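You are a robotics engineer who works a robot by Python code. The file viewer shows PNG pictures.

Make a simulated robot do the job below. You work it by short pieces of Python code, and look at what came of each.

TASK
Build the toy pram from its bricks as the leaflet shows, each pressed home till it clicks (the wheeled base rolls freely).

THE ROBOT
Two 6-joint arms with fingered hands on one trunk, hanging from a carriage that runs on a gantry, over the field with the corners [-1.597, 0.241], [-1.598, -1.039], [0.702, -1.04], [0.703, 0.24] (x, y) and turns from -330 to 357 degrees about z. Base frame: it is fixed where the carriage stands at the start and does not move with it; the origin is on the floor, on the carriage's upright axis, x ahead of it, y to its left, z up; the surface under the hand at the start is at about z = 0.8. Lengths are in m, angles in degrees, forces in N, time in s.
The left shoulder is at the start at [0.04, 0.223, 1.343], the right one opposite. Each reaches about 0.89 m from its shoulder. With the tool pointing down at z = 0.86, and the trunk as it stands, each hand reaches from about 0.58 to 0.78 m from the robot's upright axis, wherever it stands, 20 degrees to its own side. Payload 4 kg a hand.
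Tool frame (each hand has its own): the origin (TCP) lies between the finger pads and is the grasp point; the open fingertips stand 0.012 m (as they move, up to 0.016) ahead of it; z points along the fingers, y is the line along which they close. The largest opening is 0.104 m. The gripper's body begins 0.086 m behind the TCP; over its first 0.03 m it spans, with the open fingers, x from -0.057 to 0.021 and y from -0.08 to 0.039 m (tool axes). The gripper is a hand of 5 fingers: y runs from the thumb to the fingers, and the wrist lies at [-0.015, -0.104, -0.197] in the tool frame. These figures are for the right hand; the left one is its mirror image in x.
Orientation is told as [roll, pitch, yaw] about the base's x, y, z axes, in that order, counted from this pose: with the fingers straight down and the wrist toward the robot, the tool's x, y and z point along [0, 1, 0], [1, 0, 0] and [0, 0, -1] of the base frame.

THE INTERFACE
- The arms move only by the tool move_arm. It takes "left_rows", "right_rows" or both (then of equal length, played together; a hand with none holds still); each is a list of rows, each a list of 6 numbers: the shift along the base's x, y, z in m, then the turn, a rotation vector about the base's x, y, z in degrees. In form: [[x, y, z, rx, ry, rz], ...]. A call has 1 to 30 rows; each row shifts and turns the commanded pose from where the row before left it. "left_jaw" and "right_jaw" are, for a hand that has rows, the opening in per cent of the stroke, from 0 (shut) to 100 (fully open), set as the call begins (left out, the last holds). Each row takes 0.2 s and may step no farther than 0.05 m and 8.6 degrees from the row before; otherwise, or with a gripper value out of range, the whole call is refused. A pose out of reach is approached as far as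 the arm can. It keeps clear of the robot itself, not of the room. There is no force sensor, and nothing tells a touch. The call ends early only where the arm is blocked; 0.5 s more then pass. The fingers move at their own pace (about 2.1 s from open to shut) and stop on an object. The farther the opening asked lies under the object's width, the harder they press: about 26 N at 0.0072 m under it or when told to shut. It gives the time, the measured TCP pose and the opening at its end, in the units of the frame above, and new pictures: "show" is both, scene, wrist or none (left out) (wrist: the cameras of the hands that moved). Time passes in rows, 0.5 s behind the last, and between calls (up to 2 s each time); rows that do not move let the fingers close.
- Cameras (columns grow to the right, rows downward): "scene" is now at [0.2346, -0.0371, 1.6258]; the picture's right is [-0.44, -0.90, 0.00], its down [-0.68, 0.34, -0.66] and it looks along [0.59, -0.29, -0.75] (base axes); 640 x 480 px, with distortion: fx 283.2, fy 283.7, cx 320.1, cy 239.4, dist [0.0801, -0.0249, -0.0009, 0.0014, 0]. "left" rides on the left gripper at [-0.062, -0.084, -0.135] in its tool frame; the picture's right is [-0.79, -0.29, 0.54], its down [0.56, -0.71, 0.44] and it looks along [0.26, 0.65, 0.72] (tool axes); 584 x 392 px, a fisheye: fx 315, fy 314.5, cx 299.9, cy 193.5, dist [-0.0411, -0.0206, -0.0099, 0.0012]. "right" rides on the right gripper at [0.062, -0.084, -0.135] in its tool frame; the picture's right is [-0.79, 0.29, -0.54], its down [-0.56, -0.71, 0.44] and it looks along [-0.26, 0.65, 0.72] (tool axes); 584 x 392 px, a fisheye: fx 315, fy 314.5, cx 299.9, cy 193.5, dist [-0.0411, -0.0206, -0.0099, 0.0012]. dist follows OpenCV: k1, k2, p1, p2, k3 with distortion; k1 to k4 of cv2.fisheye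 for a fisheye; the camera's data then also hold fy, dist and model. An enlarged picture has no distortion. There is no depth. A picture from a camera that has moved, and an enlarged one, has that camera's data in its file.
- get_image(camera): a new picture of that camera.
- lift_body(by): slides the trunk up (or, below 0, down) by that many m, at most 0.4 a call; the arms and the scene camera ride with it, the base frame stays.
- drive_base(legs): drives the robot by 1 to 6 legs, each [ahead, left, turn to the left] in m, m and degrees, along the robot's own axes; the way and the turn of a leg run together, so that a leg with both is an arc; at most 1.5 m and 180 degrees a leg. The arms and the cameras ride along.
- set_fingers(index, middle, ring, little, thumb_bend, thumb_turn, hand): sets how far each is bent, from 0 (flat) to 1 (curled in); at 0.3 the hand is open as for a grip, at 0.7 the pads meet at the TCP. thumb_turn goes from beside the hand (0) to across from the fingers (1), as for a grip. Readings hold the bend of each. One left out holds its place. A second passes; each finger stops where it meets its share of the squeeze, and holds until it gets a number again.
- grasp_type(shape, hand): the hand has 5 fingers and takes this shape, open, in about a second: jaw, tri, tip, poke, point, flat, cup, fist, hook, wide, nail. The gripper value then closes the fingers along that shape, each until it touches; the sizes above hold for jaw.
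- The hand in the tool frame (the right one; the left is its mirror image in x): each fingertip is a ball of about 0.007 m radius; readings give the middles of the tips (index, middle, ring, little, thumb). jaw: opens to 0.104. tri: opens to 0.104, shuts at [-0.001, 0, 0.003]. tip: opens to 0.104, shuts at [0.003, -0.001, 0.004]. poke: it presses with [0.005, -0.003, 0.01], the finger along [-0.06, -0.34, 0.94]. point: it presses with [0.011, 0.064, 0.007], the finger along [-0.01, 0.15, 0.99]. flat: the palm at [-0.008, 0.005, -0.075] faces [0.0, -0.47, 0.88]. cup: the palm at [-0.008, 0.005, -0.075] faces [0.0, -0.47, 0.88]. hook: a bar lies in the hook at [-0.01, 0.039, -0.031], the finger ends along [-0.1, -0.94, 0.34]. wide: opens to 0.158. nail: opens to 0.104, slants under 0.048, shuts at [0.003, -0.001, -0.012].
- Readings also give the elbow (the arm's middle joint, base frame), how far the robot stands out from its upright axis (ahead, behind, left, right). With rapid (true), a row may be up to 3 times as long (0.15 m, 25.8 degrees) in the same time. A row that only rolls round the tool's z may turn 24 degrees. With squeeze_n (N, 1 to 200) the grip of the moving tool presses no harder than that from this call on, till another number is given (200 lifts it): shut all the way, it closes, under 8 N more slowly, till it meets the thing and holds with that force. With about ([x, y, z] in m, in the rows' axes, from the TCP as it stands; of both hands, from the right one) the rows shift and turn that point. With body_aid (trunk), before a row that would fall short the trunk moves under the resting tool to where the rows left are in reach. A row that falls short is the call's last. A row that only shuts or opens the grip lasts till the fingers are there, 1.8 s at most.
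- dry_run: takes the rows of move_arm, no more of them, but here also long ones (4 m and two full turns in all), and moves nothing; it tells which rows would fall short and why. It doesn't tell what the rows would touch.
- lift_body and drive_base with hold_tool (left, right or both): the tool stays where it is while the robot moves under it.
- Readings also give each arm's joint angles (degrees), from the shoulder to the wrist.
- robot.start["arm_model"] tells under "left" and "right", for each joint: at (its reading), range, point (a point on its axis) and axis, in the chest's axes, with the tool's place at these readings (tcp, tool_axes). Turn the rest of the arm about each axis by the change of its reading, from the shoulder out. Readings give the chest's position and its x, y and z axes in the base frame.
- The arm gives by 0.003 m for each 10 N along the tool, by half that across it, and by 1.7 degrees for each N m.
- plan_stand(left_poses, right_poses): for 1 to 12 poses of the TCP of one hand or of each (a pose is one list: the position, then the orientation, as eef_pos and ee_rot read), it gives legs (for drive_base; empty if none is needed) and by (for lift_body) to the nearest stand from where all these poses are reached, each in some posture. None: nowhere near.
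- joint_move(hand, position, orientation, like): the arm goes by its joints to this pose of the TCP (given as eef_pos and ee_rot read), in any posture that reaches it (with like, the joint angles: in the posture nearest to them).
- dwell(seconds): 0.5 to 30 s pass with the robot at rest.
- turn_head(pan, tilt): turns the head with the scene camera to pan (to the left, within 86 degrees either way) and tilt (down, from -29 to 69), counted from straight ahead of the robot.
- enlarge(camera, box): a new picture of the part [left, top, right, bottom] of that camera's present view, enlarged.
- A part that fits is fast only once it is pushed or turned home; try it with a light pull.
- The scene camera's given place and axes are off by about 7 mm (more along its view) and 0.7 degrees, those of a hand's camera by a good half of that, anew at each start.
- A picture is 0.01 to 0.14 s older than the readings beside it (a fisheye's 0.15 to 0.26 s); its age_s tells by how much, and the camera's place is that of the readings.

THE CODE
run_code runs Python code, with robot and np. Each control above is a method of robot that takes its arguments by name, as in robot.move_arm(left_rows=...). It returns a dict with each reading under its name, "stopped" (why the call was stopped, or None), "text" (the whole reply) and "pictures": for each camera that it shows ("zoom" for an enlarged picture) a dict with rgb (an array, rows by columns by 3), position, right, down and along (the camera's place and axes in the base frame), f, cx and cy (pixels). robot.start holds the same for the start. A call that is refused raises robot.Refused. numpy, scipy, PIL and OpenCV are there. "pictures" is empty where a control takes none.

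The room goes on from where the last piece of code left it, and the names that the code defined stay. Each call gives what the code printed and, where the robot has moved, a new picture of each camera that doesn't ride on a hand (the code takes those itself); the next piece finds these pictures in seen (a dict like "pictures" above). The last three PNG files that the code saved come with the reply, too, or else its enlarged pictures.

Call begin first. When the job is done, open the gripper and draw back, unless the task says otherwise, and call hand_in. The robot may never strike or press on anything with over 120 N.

Request:
begin()

```text
The code runs in /workdir/runs/start0.
clock: 0.0
left_eef_pos: [0.6099, 0.1901, 0.9806]
left_ee_rot: [0.0, 0.0, 0.1]
left_grip_width: 0.1037
left_shape: jaw
left_bend: [0.3, 0.3, 0.3, 0.3, 0.3, 0.98]
left_fingertips: [[-0.0107, 0.058, 0.0033], [0.0099, 0.059, 0.004], [0.0312, 0.0588, -0.0003], [0.0552, 0.0551, -0.0181], [0.0002, -0.0597, 0.0023]]
left_joint angles: [27.0, -12.6, 0.0, 91.3, -12.6, -81.3, -0.3]
left_elbow: [0.2223, 0.1496, 1.0593]
right_eef_pos: [0.4778, -0.2011, 1.1103]
right_ee_rot: [0.1, 0.1, -0.1]
right_grip_width: 0.1034
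right_shape: jaw
right_bend: [0.3, 0.3, 0.3, 0.3, 0.3, 0.98]
right_fingertips: [[0.0102, 0.0582, 0.0035], [-0.01, 0.0587, 0.0049], [-0.031, 0.0593, -0.0005], [-0.0553, 0.0551, -0.0174], [-0.0003, -0.0592, 0.0023]]
right_joint angles: [25.9, 17.4, 0.0, 126.6, -161.3, 113.8, -168.8]
right_elbow: [0.212, -0.3263, 1.0616]
trunk travel left (down, up): [-0.516, 0.284]
robot x, y, heading: [0.0027, -0.0005, 0.1]
stands out: [0.686, 0.094, 0.289, 0.389]
chest position: [-0.0008, -0.0002, 1.3437]
chest axes: [[1.0, 0.0, 0.0], [0.0, 1.0, 0.0], [0.0, 0.0, 1.0]]
head pan, tilt: [-26.4, 49.0]
at 0 s; pictures: scene
```

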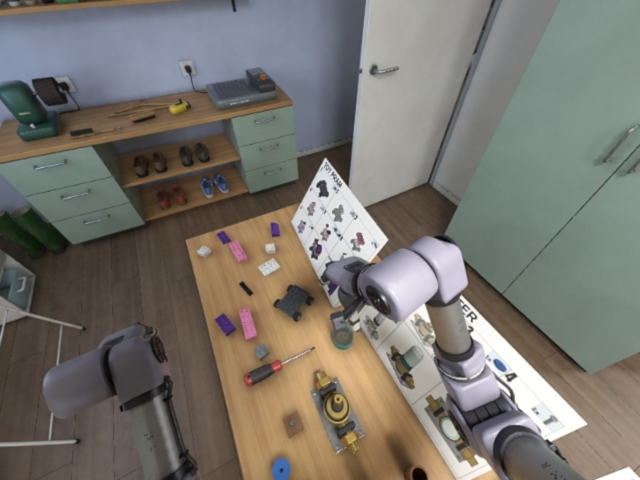

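```python
print(robot.start.keys())
print(robot.start['arm_model'])
for k,v in robot.start['pictures'].items():
    print(k,{a:b for a,b in v.items() if a!='rgb'})
r=robot.enlarge(camera='scene',box=[270,150,410,290])
r=robot.enlarge(camera='scene',box=[180,210,360,390])
```

```text
dict_keys(['stopped', 'text', 'clock', 'left_eef_pos', 'left_ee_rot', 'left_grip_width', 'left_shape', 'left_bend', 'left_fingertips', 'left_joint angles', 'left_elbow', 'right_eef_pos', 'right_ee_rot', 'right_grip_width', 'right_shape', 'right_bend', 'right_fingertips', 'right_joint angles', 'right_elbow', 'trunk travel left (down, up)', 'robot x, y, heading', 'stands out', 'chest position', 'chest axes', 'head pan, tilt', 'pictures', 'arm_model'])
{'left': {'at': [27.04, -12.59, 0.0, 91.28, -12.55, -81.27, -0.29], 'range': [[-66.0, 170.0], [-23.0, 147.0], [0.0, 0.0], [2.0, 144.0], [-164.0, 164.0], [-115.0, 115.0], [-172.0, 172.0]], 'point': [[0.04, 0.1524, 0.0], [0.04, 0.223, 0.0], [0.0858, 0.2005, -0.0897], [0.2196, 0.148, -0.2854], [0.3207, 0.1419, -0.2645], [0.5054, 0.2055, -0.1652], [0.5385, 0.2055, -0.2091]], 'axis': [[0.0, -1.0, 0.0], [0.8907, 0.0, 0.4546], [0.0, 0.0, 0.0], [-0.099, -0.976, 0.1941], [-0.8805, -0.0049, -0.4739], [0.0041, -1.0, 0.0027], [-0.6021, -0.0003, 0.7985]], 'slides': [False, False, False, False, False, False, False], 'tcp': [0.6099, 0.1906, -0.3624], 'tool_axes': [[0.0, 1.0, 0.0003], [1.0, 0.0, 0.0003], [0.0003, 0.0003, -1.0]]}, 'right': {'at': [25.89, 17.37, 0.0, 126.61, -161.32, 113.82, -168.78], 'range': [[-66.0, 170.0], [-23.0, 147.0], [0.0, 0.0], [2.0, 144.0], [-164.0, 164.0], [-115.0, 115.0], [-172.0, 172.0]], 'point': [[0.04, -0.1523, 0.0], [0.04, -0.223, 0.0], [0.083, -0.2538, -0.0886], [0.2107, -0.3258, -0.2822], [0.2838, -0.3154, -0.2099], [0.3736, -0.2166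, -0.0361], [0.4067, -0.2166, -0.08]], 'axis': [[0.0, -1.0, 0.0], [-0.8996, 0.0, -0.4367], [0.0, 0.0, 0.0], [-0.1304, -0.9544, 0.2686], [0.4736, 0.1781, 0.8625], [-0.1554, 0.9809, -0.1172], [0.6018, -0.0001, -0.7987]], 'slides': [False, False, False, False, False, False, False], 'tcp': [0.478, -0.2017, -0.2334], 'tool_axes': [[0.0, 1.0, -0.0002], [1.0, 0.0, -0.0001], [-0.0001, -0.0002, -1.0]]}}
scene {'position': array([ 0.2346, -0.0371,  1.6258]), 'right': array([-0.4449, -0.8956,  0.    ]), 'down': array([-0.6755,  0.3356, -0.6565]), 'along': array([ 0.588 , -0.2921, -0.7543]), 'f': 283.2, 'cx': 320.1, 'cy': 239.4, 'fy': 283.7, 'dist': array([ 0.0801, -0.0249, -0.0009,  0.0014,  0.    ]), 'model': 'radial', 'age_s': 0.044}
right {'position': array([ 0.3951, -0.1392,  1.2462]), 'right': array([ 0.2904, -0.7879,  0.5432]), 'down': array([-0.7052, -0.5599, -0.4351]), 'along': array([ 0.6469, -0.2566, -0.7181]), 'f': 315.0, 'cx': 299.9, 'cy': 193.5, 'fy': 314.5, 'dist': array([-0.0411, -0.0206, -0.0099,  0.0012]), 'model': 'fisheye', 'age_s': 0.187}
left {'position': array([0.5267, 0.1305, 1.1158]), 'right': array([-0.2887, -0.7886, -0.543 ]), 'down': array([-0.7059,  0.5584, -0.4357]), 'along': array([ 0.6468,  0.2575, -0.7178]), 'f': 315.0, 'cx': 299.9, 'cy': 193.5, 'fy': 314.5, 'dist': array([-0.0411, -0.0206, -0.0099,  0.0012]), 'model': 'fisheye', 'age_s': 0.241}
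at 0 s; pictures: 002_zoom.png, 003_zoom.png
```

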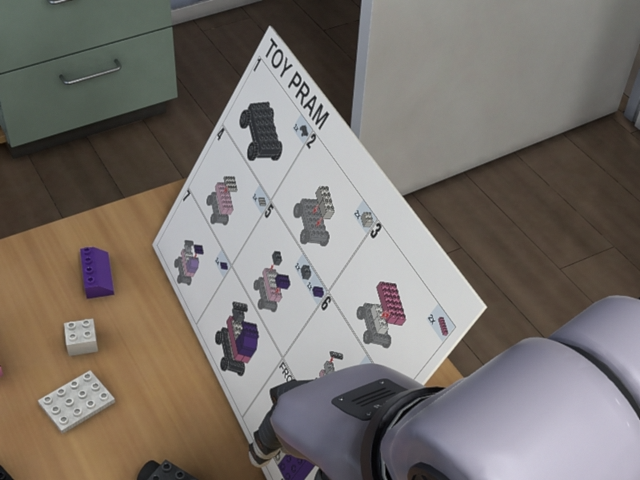

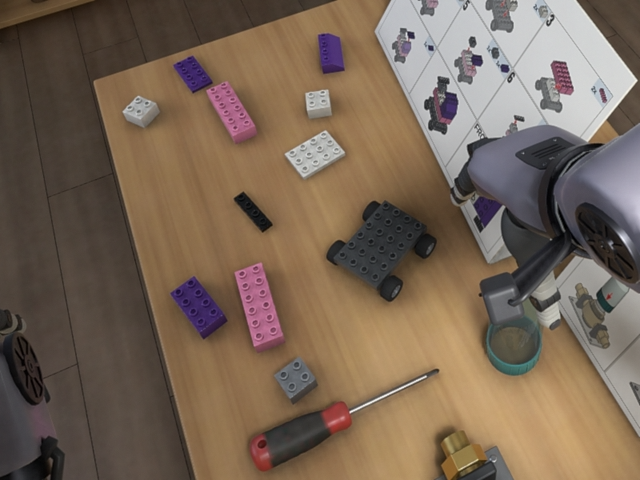

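```python
import cv2, numpy as np
from PIL import Image
from scipy.spatial.transform import Rotation as Rot
def save(p,name,scale=1):
    im=p['rgb'] if isinstance(p,dict) else p
    im=np.asarray(im).astype(np.uint8)
    if scale!=1: im=cv2.resize(im,None,fx=scale,fy=scale,interpolation=cv2.INTER_CUBIC)
    Image.fromarray(im).save(name)
def Kmat(p): return np.array([[p['f'],0,p['cx']],[0,p.get('fy',p['f']),p['cy']],[0,0,1.]])
def Rcam(p): return np.array([p['right'],p['down'],p['along']]).T
def rays(p,uv):
    uv=np.array(uv,float).reshape(-1,1,2)
    m=p.get('model')
    if m=='fisheye': n=cv2.fisheye.undistortPoints(uv,Kmat(p),np.array(p['dist'],float))
    elif p.get('dist') is not None: n=cv2.undistortPoints(uv,Kmat(p),np.array(p['dist'],float))
    else: n=cv2.undistortPoints(uv,Kmat(p),None)
    n=n.reshape(-1,2); d=np.c_[n,np.ones(len(n))]@Rcam(p).T
    return d/np.linalg.norm(d,axis=1)[:,None]
def onz(p,uv,z):
    d=rays(p,uv); o=np.array(p['position'])
    return o+d*((z-o[2])/d[:,2])[:,None]
def proj(p,P):
    P=np.array(P,float).reshape(-1,3); c=(P-np.array(p['position']))@Rcam(p)
    m=p.get('model')
    if m=='fisheye': uv,_=cv2.fisheye.projectPoints(c.reshape(-1,1,3),np.zeros(3),np.zeros(3),Kmat(p),np.array(p['dist'],float))
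    else: uv,_=cv2.projectPoints(c,np.zeros(3),np.zeros(3),Kmat(p),np.array(p['dist'],float) if p.get('dist') is not None else None)
    return uv.reshape(-1,2)
np.set_printoptions(precision=4,suppress=True,linewidth=150)
s0=robot.start['pictures']['scene']
pts={'base':(294,302),'white2x2':(204,251),'purp':(223,238),'pink1':(238,251),'slope':(275,230),'w2x2':(270,248),'wplate':(269,267),'black':(246,288),'purp2':(225,324),'pink2':(248,323),'grey':(262,351),'corner':(186,240),'edge':(240,478),'leafbl':(292,221),'leafbr':(333,306),'cup':(342,338)}
for k,v in pts.items(): print(k,onz(s0,v,0.8))
print({a:b for a,b in r['pictures']['zoom'].items() if a!='rgb'})
save(robot.start['pictures']['left'],'l.png',1.5);save(robot.start['pictures']['right'],'r.png',1.5)
```

```text
base [[ 0.676  -0.1621  0.8   ]]
white2x2 [[1.0182 0.0525 0.8   ]]
purp [[ 1.051  -0.0249  0.8   ]]
pink1 [[ 0.9629 -0.0584  0.8   ]]
slope [[ 1.0023 -0.2183  0.8   ]]
w2x2 [[ 0.9238 -0.1691  0.8   ]]
wplate [[ 0.8428 -0.1363  0.8   ]]
black [[ 0.7959 -0.039   0.8   ]]
purp2 [[0.7023 0.0533 0.8   ]]
pink2 [[ 0.6738 -0.0094  0.8   ]]
grey [[ 0.5748 -0.0209  0.8   ]]
corner [[1.1023 0.1014 0.8   ]]
edge [[0.34  0.106 0.8  ]]
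leafbl [[ 1.0188 -0.2982  0.8   ]]
leafbr [[ 0.6075 -0.2683  0.8   ]]
cup [[ 0.5052 -0.2434  0.8   ]]
{'position': array([ 0.2346, -0.0371,  1.6258]), 'right': array([-0.4449, -0.8956,  0.    ]), 'down': array([-0.6755,  0.3356, -0.6565]), 'along': array([ 0.588 , -0.2921, -0.7543]), 'f': 769.4, 'cx': 453.2, 'cy': 79.3, 'age_s': 0.044}
at 0 s; pictures: l.png, r.png
```

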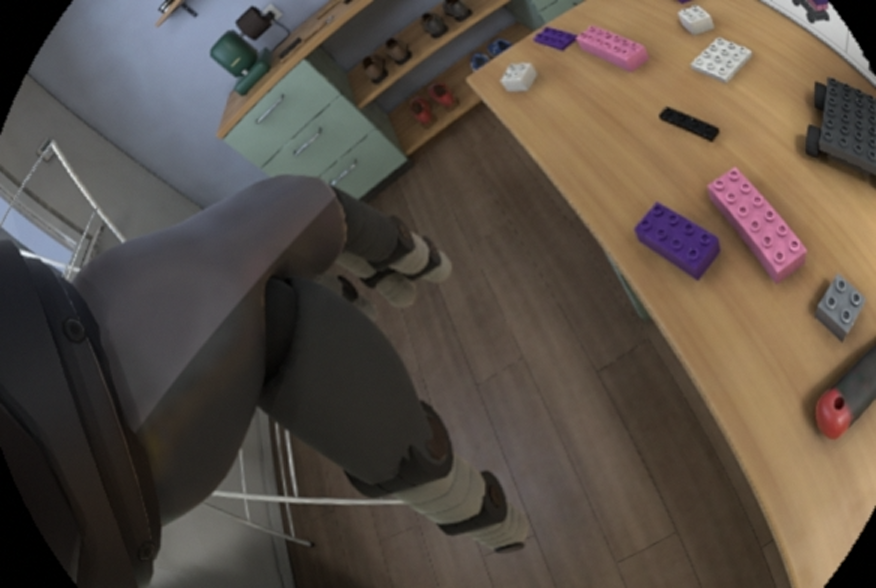

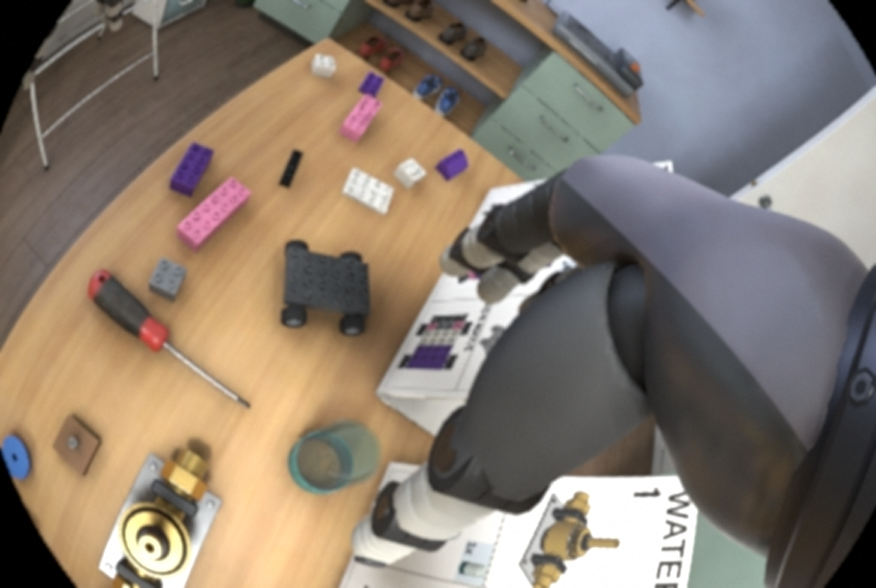

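```python
ims=[]
for pan,tilt in [(70,35),(10,35),(-80,45)]:
    r=robot.turn_head(pan=pan,tilt=tilt)
    ims.append(r['pictures']['scene'])
for i,p in enumerate(ims): save(p,f'v{i}.png')
r=robot.turn_head(pan=-26,tilt=49)
```

```text
at 8 s; pictures: scene, v0.png, v1.png, v2.png
```

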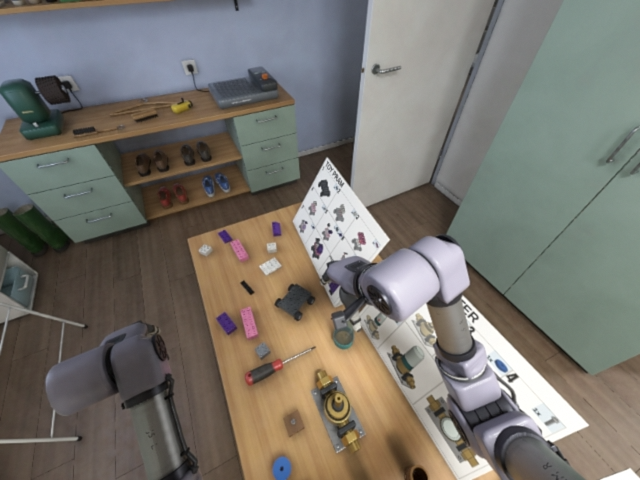

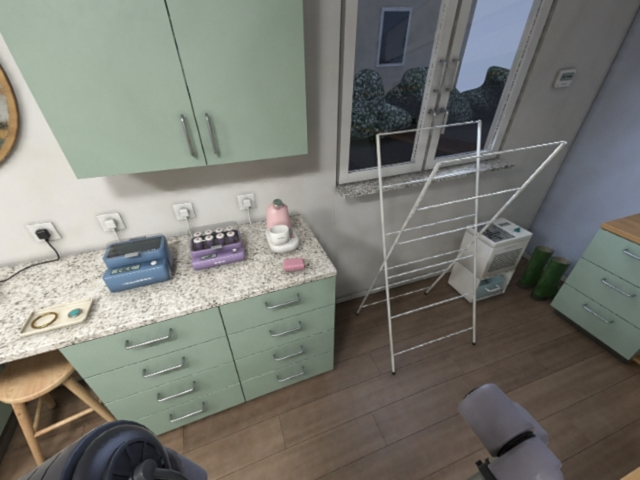

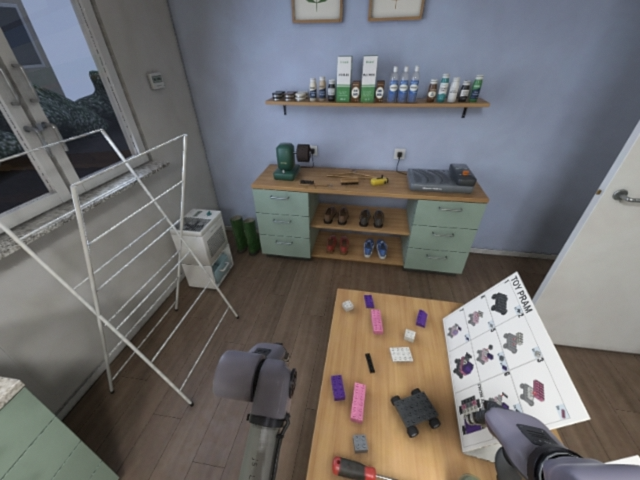

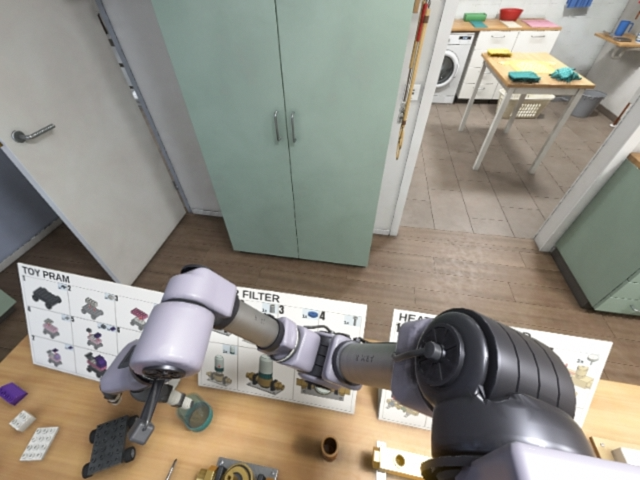

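```python
def st(r):
    print(r['text'])
r=robot.lift_body(by=0.1)
r=robot.move_arm(left_rows=[[-0.02,0.025,0.03,0,0,0]]*5,right_rows=[[0,-0.025,0.004,0,0,0]]*5)
st(r)
r=robot.drive_base(legs=[[0.6,0.22,0],[0,0,-65]])
st(r)
r=robot.turn_head(pan=-5,tilt=60)
st(r)
```

```text
clock: 10.8
left_eef_pos: [0.5101, 0.3145, 1.2325]
left_ee_rot: [0.0, -0.1, 0.1]
left_grip_width: 0.1037
left_shape: jaw
left_bend: [0.3, 0.3, 0.3, 0.3, 0.3, 0.98]
left_fingertips: [[-0.0107, 0.058, 0.0033], [0.0099, 0.059, 0.004], [0.0312, 0.0588, -0.0003], [0.0552, 0.0551, -0.0181], [0.0002, -0.0597, 0.0023]]
left_joint angles: [29.3, 13.1, 0.0, 123.9, 14.3, -115.2, 8.0]
left_elbow: [0.2334, 0.2992, 1.1648]
right_eef_pos: [0.4794, -0.3274, 1.2283]
right_ee_rot: [0.2, 0.1, -0.1]
right_grip_width: 0.1038
right_shape: jaw
right_bend: [0.3, 0.3, 0.3, 0.3, 0.3, 0.98]
right_fingertips: [[0.0102, 0.0582, 0.0035], [-0.01, 0.0587, 0.0049], [-0.031, 0.0593, -0.0005], [-0.0553, 0.0551, -0.0174], [-0.0003, -0.0592, 0.0023]]
right_joint angles: [24.4, 50.4, 0.0, 116.8, -130.9, 94.9, -159.6]
right_elbow: [0.1571, -0.4918, 1.2558]
left joints allow a turn about the tool's z of: [70.0, 0.0]
right joints allow a turn about the tool's z of: [20.0, -10.0]
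trunk travel left (down, up): [-0.616, 0.184]
robot x, y, heading: [0.0027, -0.0005, 0.1]
stands out: [0.586, 0.094, 0.377, 0.567]
chest position: [0.0, 0.0012, 1.4406]
chest axes: [[1.0, 0.0, 0.0001], [0.0, 1.0, 0.0], [-0.0001, 0.0, 1.0]]
head pan, tilt: [-26.0, 49.1]
clock: 17.0
left_eef_pos: [1.1108, -0.0998, 1.2313]
left_ee_rot: [0.1, -0.1, -64.0]
left_grip_width: 0.1037
left_shape: jaw
left_bend: [0.3, 0.3, 0.3, 0.3, 0.3, 0.98]
left_fingertips: [[-0.0107, 0.058, 0.0033], [0.0099, 0.059, 0.004], [0.0312, 0.0588, -0.0003], [0.0552, 0.0551, -0.0181], [0.0002, -0.0597, 0.0023]]
left_joint angles: [29.4, 13.0, 0.0, 123.8, 14.3, -115.3, 7.9]
left_elbow: [0.9731, 0.1445, 1.1635]
right_eef_pos: [0.5201, -0.3535, 1.2292]
right_ee_rot: [0.0, 0.0, -63.9]
right_grip_width: 0.1038
right_shape: jaw
right_bend: [0.3, 0.3, 0.3, 0.3, 0.3, 0.98]
right_fingertips: [[0.0102, 0.0582, 0.0035], [-0.01, 0.0587, 0.0049], [-0.031, 0.0593, -0.0005], [-0.0553, 0.0551, -0.0174], [-0.0003, -0.0592, 0.0023]]
right_joint angles: [24.4, 50.3, 0.0, 116.9, -131.0, 95.0, -159.5]
right_elbow: [0.2352, -0.1375, 1.2514]
trunk travel left (down, up): [-0.615, 0.185]
robot x, y, heading: [0.6056, 0.2231, -64.3]
stands out: [0.586, 0.094, 0.377, 0.567]
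chest position: [0.6043, 0.2202, 1.4411]
chest axes: [[0.4388, -0.8986, 0.0], [0.8986, 0.4388, -0.0002], [0.0002, 0.0001, 1.0]]
head pan, tilt: [-26.1, 49.1]
clock: 18.3
left_eef_pos: [1.1113, -0.0994, 1.2313]
left_ee_rot: [0.0, 0.0, -63.9]
left_grip_width: 0.1037
left_shape: jaw
left_bend: [0.3, 0.3, 0.3, 0.3, 0.3, 0.98]
left_fingertips: [[-0.0107, 0.058, 0.0033], [0.0099, 0.059, 0.004], [0.0312, 0.0588, -0.0003], [0.0552, 0.0551, -0.0181], [0.0002, -0.0597, 0.0023]]
left_joint angles: [29.3, 13.1, 0.0, 123.9, 14.4, -115.3, 8.0]
left_elbow: [0.9775, 0.1475, 1.1614]
right_eef_pos: [0.5219, -0.353, 1.2294]
right_ee_rot: [0.0, 0.1, -63.8]
right_grip_width: 0.1038
right_shape: jaw
right_bend: [0.3, 0.3, 0.3, 0.3, 0.3, 0.98]
right_fingertips: [[0.0102, 0.0582, 0.0035], [-0.01, 0.0587, 0.0049], [-0.031, 0.0593, -0.0005], [-0.0553, 0.0551, -0.0174], [-0.0003, -0.0592, 0.0023]]
right_joint angles: [24.5, 50.3, 0.0, 116.9, -131.1, 95.1, -159.6]
right_elbow: [0.2361, -0.1356, 1.2547]
trunk travel left (down, up): [-0.615, 0.185]
robot x, y, heading: [0.6056, 0.2231, -64.2]
stands out: [0.586, 0.094, 0.377, 0.567]
chest position: [0.6044, 0.2203, 1.4411]
chest axes: [[0.4395, -0.8982, 0.0], [0.8982, 0.4395, 0.0], [0.0, 0.0, 1.0]]
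head pan, tilt: [-4.9, 60.0]
at 18 s; pictures: scene
```

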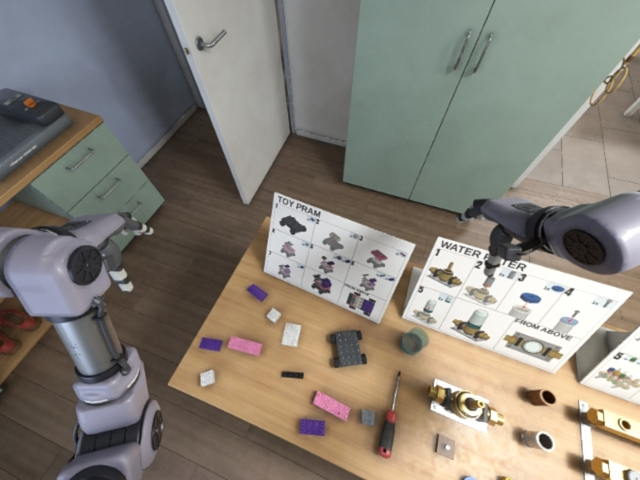

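```python
r=robot.lift_body(by=-0.08)
r=robot.turn_head(pan=-10,tilt=62)
S=r['pictures']['scene']; print({a:b for a,b in S.items() if a!='rgb'})
```

```text
{'position': array([0.6939, 0.0118, 1.6267]), 'right': array([-0.961 , -0.2764,  0.    ]), 'down': array([-0.2442,  0.8492, -0.4682]), 'along': array([ 0.1294, -0.4499, -0.8836]), 'f': 283.2, 'cx': 320.1, 'cy': 239.4, 'fy': 283.7, 'dist': array([ 0.0801, -0.0249, -0.0009,  0.0014,  0.    ]), 'model': 'radial', 'age_s': 0.034}
at 21 s; pictures: scene
```

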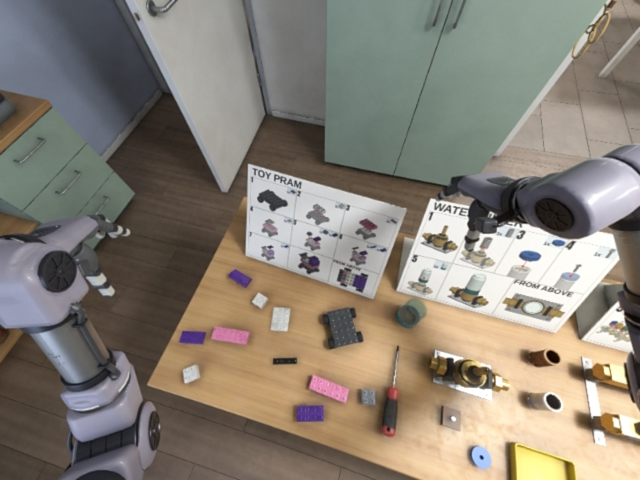

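```python
def zoom(cam,box,name=None,scale=1):
    r=robot.enlarge(camera=cam,box=[int(b) for b in box]); p=r['pictures']['zoom']
    if name: save(p,name,scale)
    return p
z1=zoom('scene',[235,160,415,300],'a.png',1.5)
z2=zoom('scene',[240,175,346,255],'b.png',1.5)
z3=zoom('scene',[300,205,406,300],'c.png',1.5)
print(z1['rgb'].shape,z2['f'])
```

```text
(480, 640, 3) 1708.9
at 21 s; pictures: a.png, b.png, c.png
```

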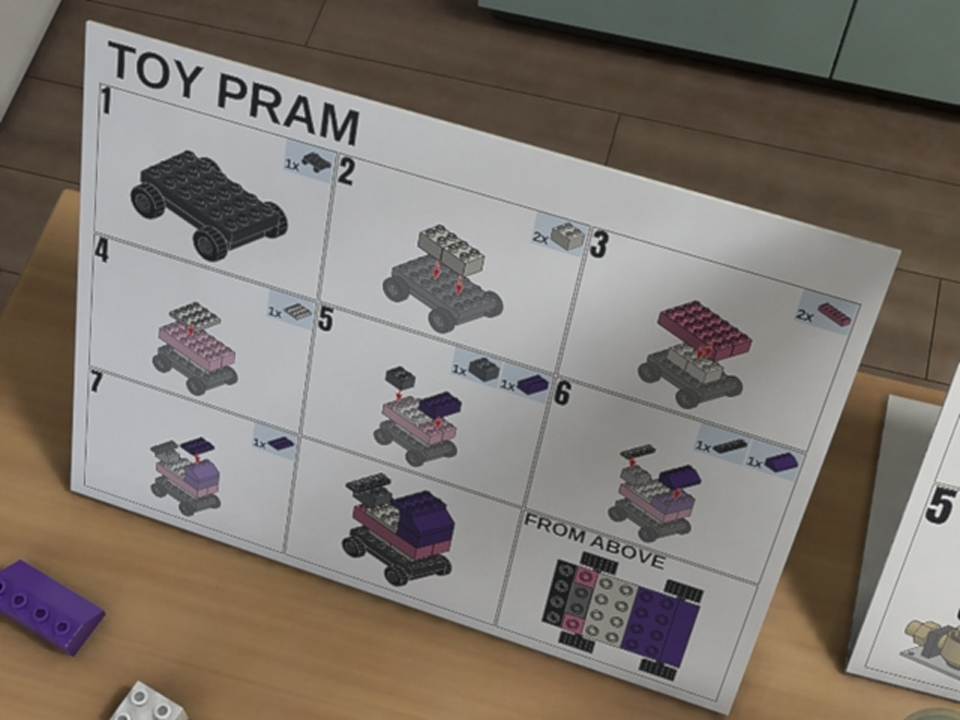

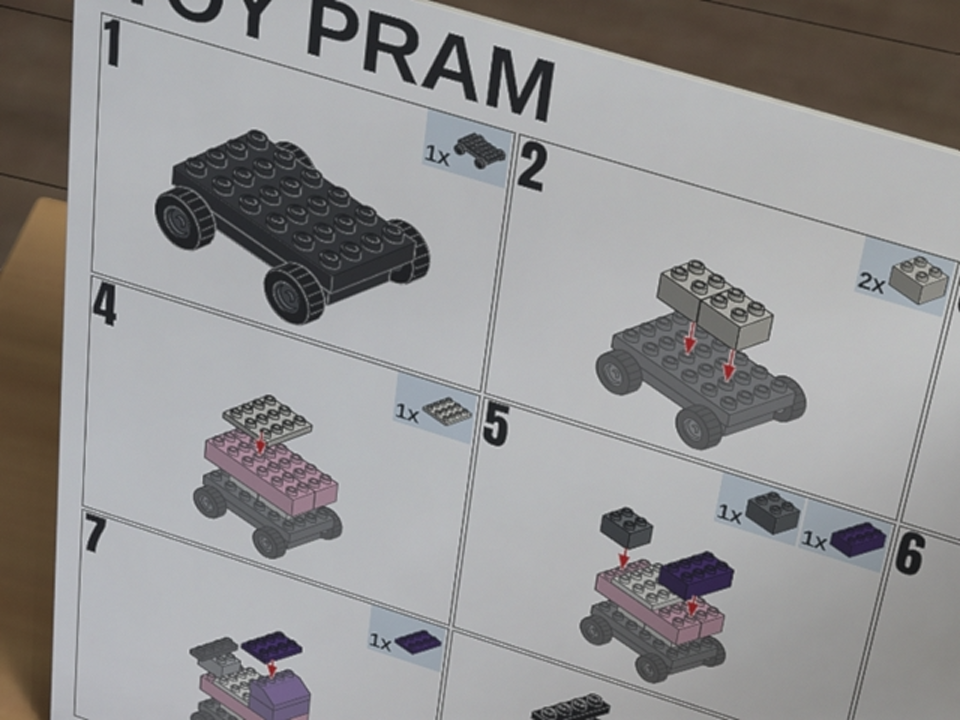

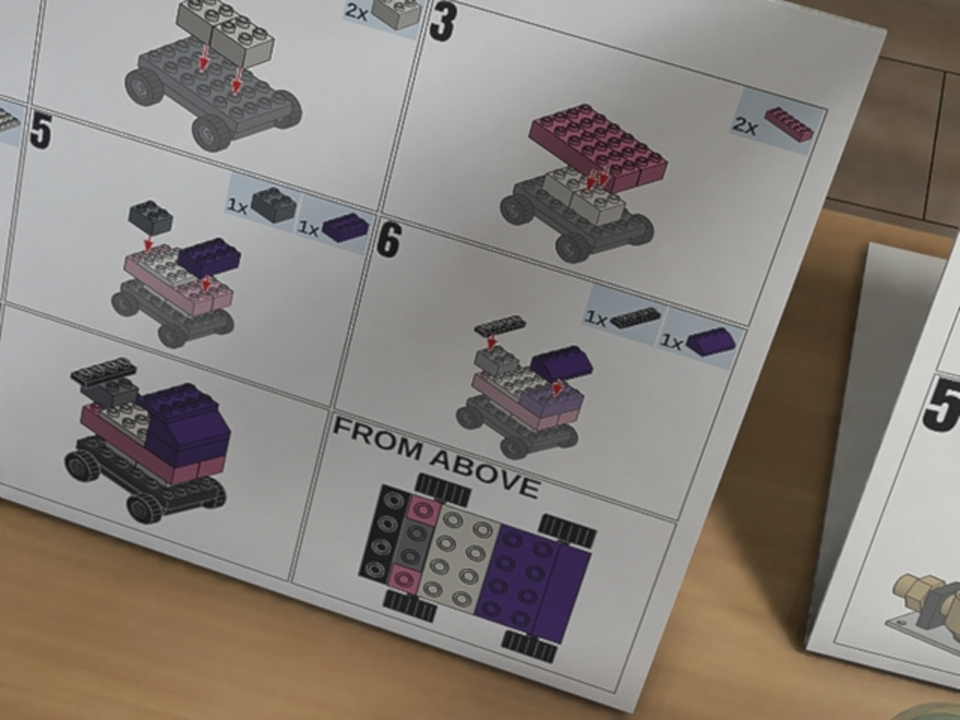

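```python
def panel(c,w=44):
    p=zoom('scene',[c[0]-w/2,c[1]-w*0.375,c[0]+w/2,c[1]+w*0.375]); return p['rgb']
P=[panel(c) for c in [(318,214),(367,229),(271,228),(313,242),(358,257),(268,254),(309,264),(352,279)]]
save(np.hstack(P[0:2]),'a.png');save(np.vstack([np.hstack(P[2:4]),np.hstack(P[4:6])]),'b.png');save(np.hstack(P[6:8]),'c.png')
```

```text
at 21 s; pictures: a.png, b.png, c.png
```

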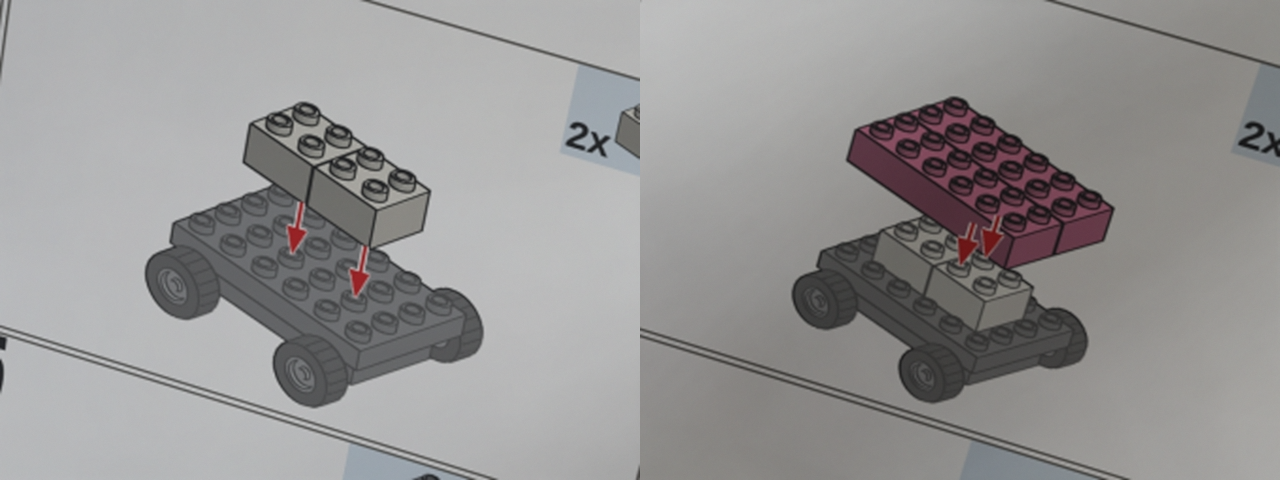

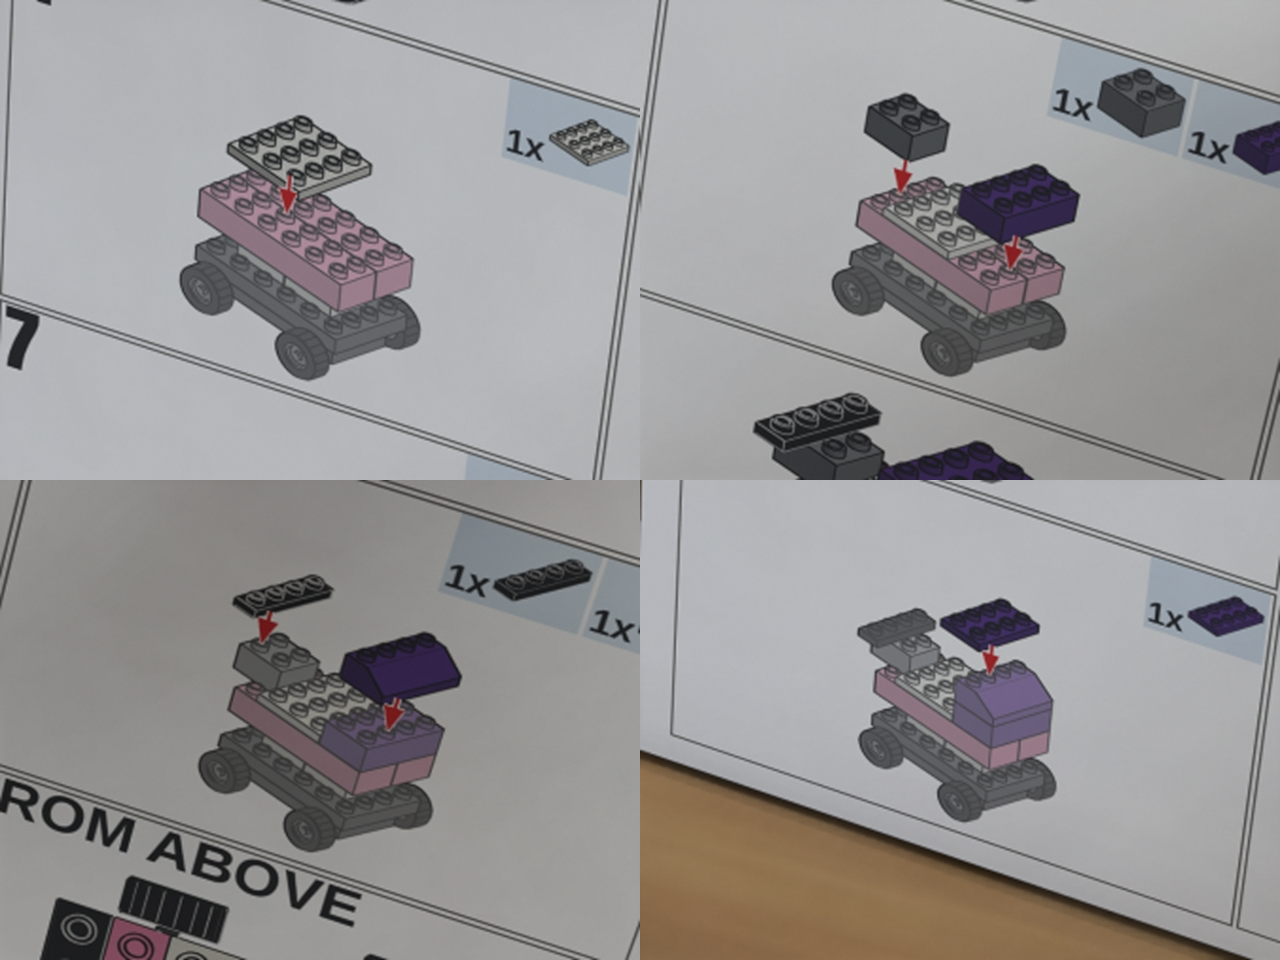

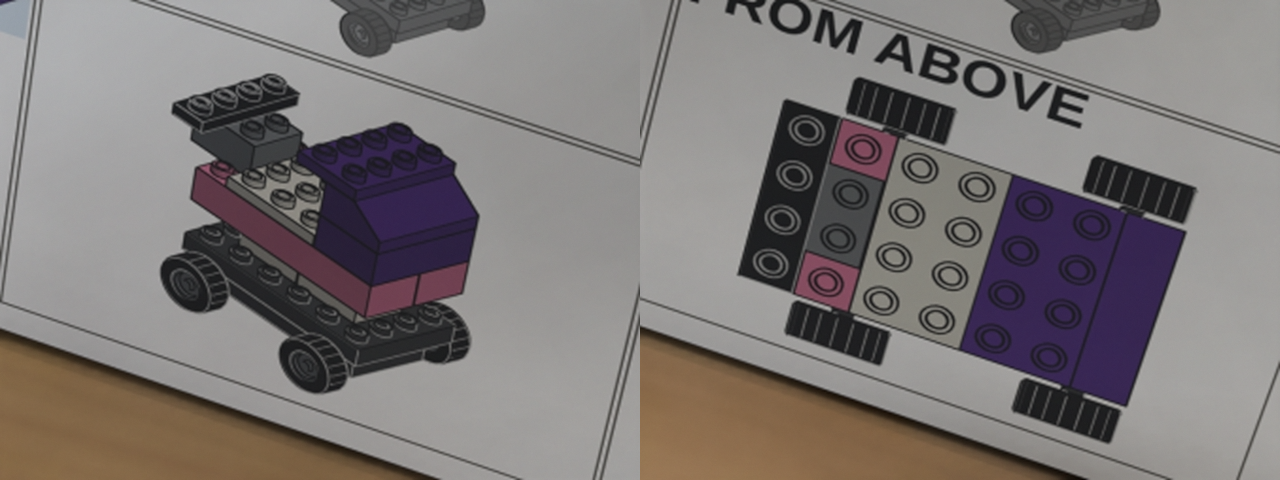

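```python
Z1=zoom('scene',[270,290,390,430],'a.png',1.5)
Z2=zoom('scene',[170,260,310,390],'b.png',1.5)
Z3=zoom('scene',[305,298,380,356],'c.png',1.5)
```

```text
at 21 s; pictures: a.png, b.png, c.png
```

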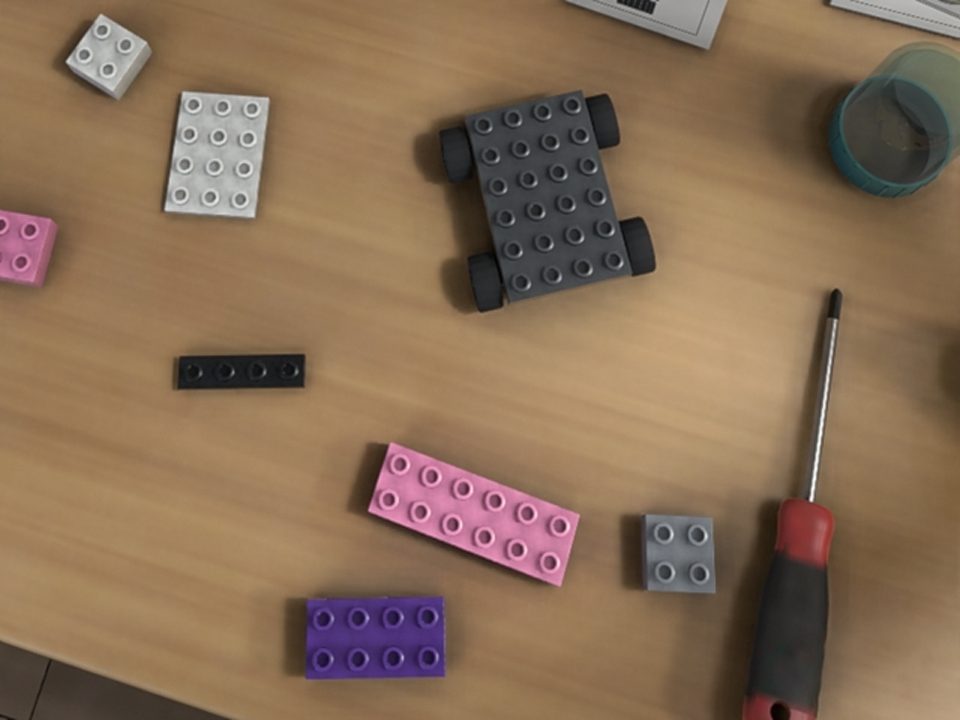

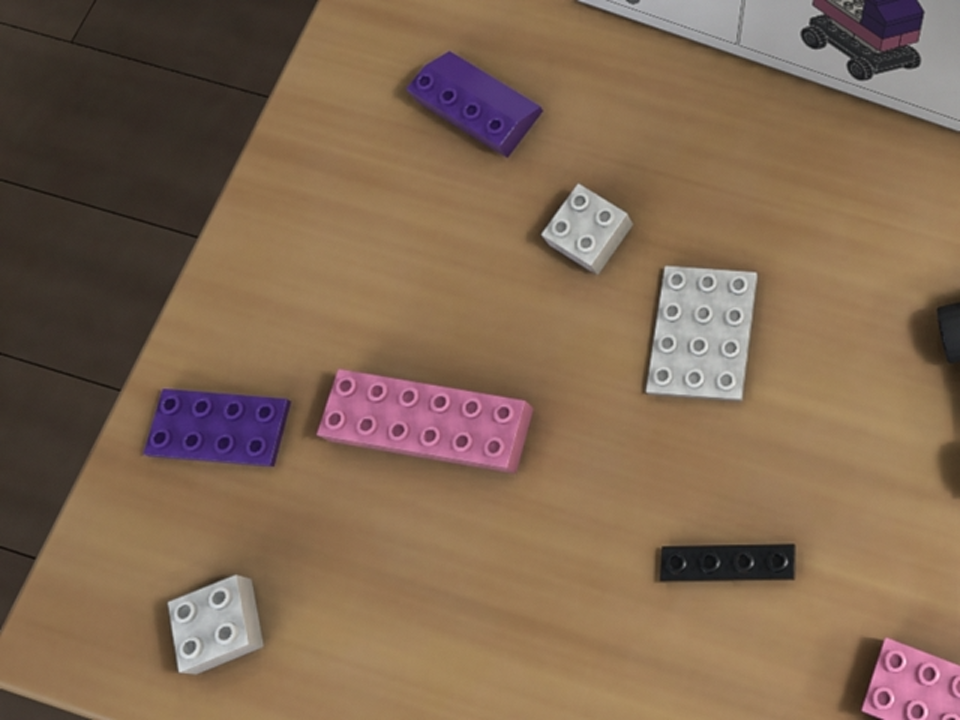

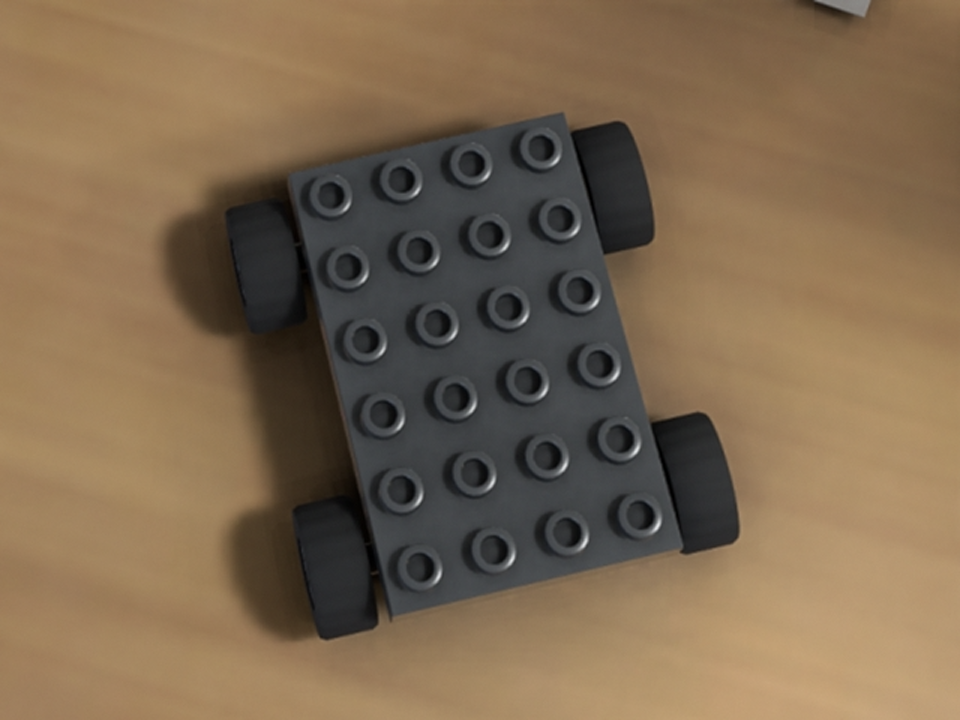

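```python
clk={'base':(Z1,[(483,125),(572,104),(521,282),(614,260)],0.835),
'wA':(Z1,[(102,30),(125,45),(84,55),(108,70)],0.823),
'wplate':(Z1,[(193,105),(252,109),(180,195),(240,199)],0.81),
'black':(Z1,[(193,371),(289,370)],0.81),
'pinkA':(Z1,[(399,464),(560,525),(388,499),(550,562)],0.823),
'grey':(Z1,[(664,533),(698,534),(665,572),(700,573)],0.823),
'pbrick':(Z1,[(323,618),(428,617),(323,659),(428,657)],0.823),
'slope':(Z2,[(425,81),(495,125)],0.823),
'pplate':(Z2,[(170,404),(265,413),(160,438),(256,446)],0.81),
'pinkB':(Z2,[(345,385),(504,413),(335,419),(495,447)],0.823),
'wB':(Z2,[(184,611),(219,598),(190,648),(225,633)],0.823)}
for k,(p,uv,z) in clk.items():
    P=onz(p,(np.array(uv)+0.5)/1.5-0.5,z)
    d=P[1]-P[0]
    s=f"{k} c={P.mean(0)} d01={np.linalg.norm(d):.4f} ang={np.degrees(np.arctan2(d[1],d[0])):.1f}"
    if len(P)>2:
        d=P[2]-P[0]; s+=f" d02={np.linalg.norm(d):.4f} ang={np.degrees(np.arctan2(d[1],d[0])):.1f}"
    print(s)
print(onz(S,[(246,254),(372,298),(411,318),(148,384),(398,346),(388,436)],0.8))
```

```text
base c=[ 0.6782 -0.1534  0.835 ] d01=0.0481 ang=-150.8 d02=0.0796 ang=118.8
wA c=[ 0.9261 -0.162   0.823 ] d01=0.0157 ang=164.0 d02=0.0162 ang=75.0
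wplate c=[ 0.8522 -0.1298  0.81  ] d01=0.0321 ang=-167.8 d02=0.0475 ang=102.0
black c=[ 0.8037 -0.0313  0.81  ] d01=0.0479 ang=-163.4
pinkA c=[ 0.6757 -0.0025  0.823 ] d01=0.0803 ang=177.3 d02=0.0158 ang=87.3
grey c=[ 0.5778 -0.0131  0.823 ] d01=0.0159 ang=-165.4 d02=0.0160 ang=103.5
pbrick c=[0.7054 0.059  0.823 ] d01=0.0482 ang=-163.5 d02=0.0161 ang=107.9
slope c=[ 1.0126 -0.2039  0.823 ] d01=0.0473 ang=164.7
pplate c=[ 1.0661 -0.0201  0.81  ] d01=0.0478 ang=-169.1 d02=0.0161 ang=101.3
pinkB c=[ 0.9663 -0.0511  0.823 ] d01=0.0802 ang=-173.4 d02=0.0161 ang=98.5
wB c=[1.0226 0.0596 0.823 ] d01=0.0159 ang=-143.9 d02=0.0165 ang=127.6
[[ 1.0284 -0.2927  0.8   ]
 [ 0.6131 -0.2631  0.8   ]
 [ 0.4966 -0.2375  0.8   ]
 [ 1.1195  0.1088  0.8   ]
 [ 0.5211 -0.1528  0.8   ]
 [ 0.5167  0.0504  0.8   ]]
at 21 s; pictures: none, as the robot has not moved
```

```python
from scipy.optimize import least_squares
AM=robot.start['arm_model']
R0=np.array([[0,1,0],[1,0,0],[0,0,-1.]]).T
def Rtool(rpy): return Rot.from_euler('xyz',rpy,degrees=True).as_matrix()@R0
def rpy_of(R): return Rot.from_matrix(R@R0.T).as_euler('xyz',degrees=True)
J=[0,1,3,4,5,6]
def rodr(a,t):
    K=np.array([[0,-a[2],a[1]],[a[2],0,-a[0]],[-a[1],a[0],0]]); return np.eye(3)+np.sin(t)*K+(1-np.cos(t))*K@K
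def fk(h,q,full=False):
    m=AM[h]; R=np.eye(3); t=np.zeros(3); pts=[]; axs=[]
    for j,qq in zip(J,q):
        a=np.array(m['axis'][j]); a=a/np.linalg.norm(a); p=np.array(m['point'][j])
        pts.append(R@p+t); axs.append(R@a)
        Rj=rodr(a,np.radians(qq-m['at'][j]))
        t=R@(p-Rj@p)+t; R=R@Rj
    P=R@np.array(m['tcp'])+t; RR=R@np.array(m['tool_axes']).T
    return (P,RR,np.array(pts),np.array(axs)) if full else (P,RR)
def lims(h): 
    a=np.array([AM[h]['range'][j] for j in J]); return a[:,0],a[:,1]
def ik(h,P,R,q0,it=60):
    lo,hi=lims(h); q=np.array(q0,float)
    for i in range(it):
        p,r,pts,axs=fk(h,q,True)
        e=np.r_[P-p,0.2*Rot.from_matrix(R@r.T).as_rotvec()]
        if np.linalg.norm(e)<1e-5: break
        Jm=np.vstack([np.cross(axs,p-pts).T,0.2*axs.T])
        dq=np.degrees(Jm.T@np.linalg.solve(Jm@Jm.T+1e-5*np.eye(6),e))
        dq*=min(1,20/max(abs(dq).max(),1e-9))
        q=np.clip(q+dq,lo,hi)
    return q,np.linalg.norm(e)
def q6(r,h): return np.array(r[h+'_joint angles'])[J]
def chest(r): return np.array(r['chest position']),np.array(r['chest axes']).T
c,Rc=chest(r)
for h in ['left','right']:
    p,R=fk(h,q6(r,h)); print(c+Rc@p,r[h+'_eef_pos'],rpy_of(Rc@R),r[h+'_ee_rot'])
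# yaw ranges, left arm (right mirrored)
qL=np.array(AM['left']['at'])[J]
for dz in [-0.5,-0.6]:
  print('dz',dz)
  for x in [0.35,0.45,0.55,0.65]:
    s=''
    for y in [-0.05,0.05,0.15,0.25,0.35]:
        q,e=ik('left',np.array([x,y,dz]),Rtool([0,0,0]),qL)
        ok=[]
        for yaw in range(-180,181,10):
            pass
        for sg in (1,-1):
            qq=q.copy()
            for yaw in range(0,181,10):
                qq,e=ik('left',np.array([x,y,dz]),Rtool([0,0,sg*yaw]),qq,25)
                if e<1e-3: ok.append(sg*yaw)
        s+=f" y={y}: {min(ok) if ok else None}..{max(ok) if ok else None}({len(ok)})"
    print(x,s)
```

```text
[ 1.1108 -0.0969  1.1526] [1.1122, -0.0977, 1.1518] [  0.0298   0.0023 -63.9842] [0.0, 0.0, -63.9]
[ 0.5202 -0.3511  1.1498] [0.5215, -0.3525, 1.1487] [ -0.0184   0.0415 -63.9665] [0.0, 0.1, -63.8]
dz -0.5
0.35  y=-0.05: None..None(0) y=0.05: None..None(0) y=0.15: -100..-30(8) y=0.25: -110..120(22) y=0.35: -120..120(26)
0.45  y=-0.05: None..None(0) y=0.05: -120..-60(7) y=0.15: -110..-10(11) y=0.25: -110..130(26) y=0.35: -110..130(26)
0.55  y=-0.05: -110..-90(3) y=0.05: -120..-40(9) y=0.15: -130..120(22) y=0.25: -120..140(28) y=0.35: -100..140(26)
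0.65  y=-0.05: -50..-50(1) y=0.05: -60..0(8) y=0.15: -70..60(15) y=0.25: -60..80(16) y=0.35: -40..80(14)
dz -0.6
0.35  y=-0.05: None..None(0) y=0.05: -150..-60(10) y=0.15: -140..160(18) y=0.25: -130..160(31) y=0.35: -140..160(32)
0.45  y=-0.05: -120..-120(1) y=0.05: -140..-40(11) y=0.15: -180..150(30) y=0.25: -170..160(35) y=0.35: -130..170(32)
0.55  y=-0.05: -70..-60(2) y=0.05: -80..-10(8) y=0.15: -90..80(19) y=0.25: -80..90(19) y=0.35: -60..100(18)
0.65  y=-0.05: None..None(0) y=0.05: None..None(0) y=0.15: -20..20(6) y=0.25: -20..30(7) y=0.35: 0..20(4)
at 21 s; pictures: none, as the robot has not moved
```

```python
def tri(obs):
    A=np.zeros((3,3));b=np.zeros(3);L=[]
    for p,uv in obs:
        d=rays(p,uv)[0];o=np.array(p['position']);M=np.eye(3)-np.outer(d,d);A+=M;b+=M@o;L.append((M,o))
    X=np.linalg.solve(A,b); return X,[float(np.linalg.norm(M@(X-o))) for M,o in L]
print(tri([(s0,(326,157)),(S,(248,164))]))
print(tri([(s0,(388,240)),(S,(406,209))]))
print(tri([(s0,(292,221)),(S,(246,254))]))
print(tri([(ims[2],(366,304)),(s0,(586,424))]))
print(tri([(s0,(294,300)),(S,(342,327))]))
print(onz(S,[(397,290),(553,332)],0.8), onz(S,[(430,198)],1.05))
print(tri([(s0,(186,240)),(S,(148,384))]))
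```

```text
(array([ 1.0291, -0.4537,  1.0439]), [0.0023249450836339437, 0.0023249450836337754])
(array([ 0.6013, -0.4217,  1.0482]), [0.0010630276031641836, 0.001063027603163924])
(array([ 1.0371, -0.3025,  0.7797]), [0.002093958032637663, 0.0020939580326377162])
(array([ 0.1377, -0.4207,  1.1186]), [0.0007761618624079241, 0.0007761618624077605])
(array([ 0.6789, -0.1604,  0.8055]), [0.0036380174485987314, 0.0036380174485986638])
[[ 0.5464 -0.3081  0.8   ]
 [ 0.1309 -0.3104  0.8   ]] [[ 0.5504 -0.467   1.05  ]]
(array([1.1364, 0.1097, 0.7675]), [0.0028605542026236518, 0.00286055420262367])
at 21 s; pictures: none, as the robot has not moved
```

```python
LAST={'r':r}
def do(fn,**kw):
    r=getattr(robot,fn)(**kw); LAST['r']=r
    if r.get('stopped'): print('STOPPED:',r['stopped'])
    return r
def pose(h,r=None):
    r=r or LAST['r']; return np.array(r[h+'_eef_pos'],float),Rtool(r[h+'_ee_rot'])
def brief(r=None,hs=('left','right')):
    r=r or LAST['r']
    for h in hs: print(h,r[h+'_eef_pos'],r[h+'_ee_rot'],'w',r[h+'_grip_width'],'q',r[h+'_joint angles'],'el',r[h+'_elbow'])
    print('base',r['robot x, y, heading'],'chest',r['chest position'],'t',r['clock'])
def drive_to(x,y,hd,turn_first=False,**kw):
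    bx,by,bh=LAST['r']['robot x, y, heading']
    legs=[]
    dh=hd-bh
    hh=np.radians(hd if turn_first else bh)
    d=np.array([x-bx,y-by]); a=d@[np.cos(hh),np.sin(hh)]; l=d@[-np.sin(hh),np.cos(hh)]
    T=[[0,0,float(dh)]] if abs(dh)>0.5 else []
    M=[[float(a),float(l),0]] if np.linalg.norm(d)>0.003 else []
    legs=T+M if turn_first else M+T
    if legs: return do('drive_base',legs=legs,**kw)
do('lift_body',by=0.05)
drive_to(0.33,0.225,-25,turn_first=True)
r=do('turn_head',pan=-22,tilt=66)
brief()
```

```text
left [0.921, 0.2963, 1.2018] [0.0, 0.1, -24.6] w 0.1037 q [29.8, 13.1, 0.0, 123.9, 14.4, -115.8, 8.1] el [0.6632, 0.3987, 1.1365]
right [0.6252, -0.275, 1.1995] [0.0, 0.1, -24.6] w 0.1038 q [25.0, 50.2, 0.0, 116.9, -130.9, 95.6, -159.6] el [0.2678, -0.2908, 1.2203]
base [0.3271, 0.2172, -24.8] chest [0.3256, 0.223, 1.4089] t 27.3
at 27 s; pictures: scene
```

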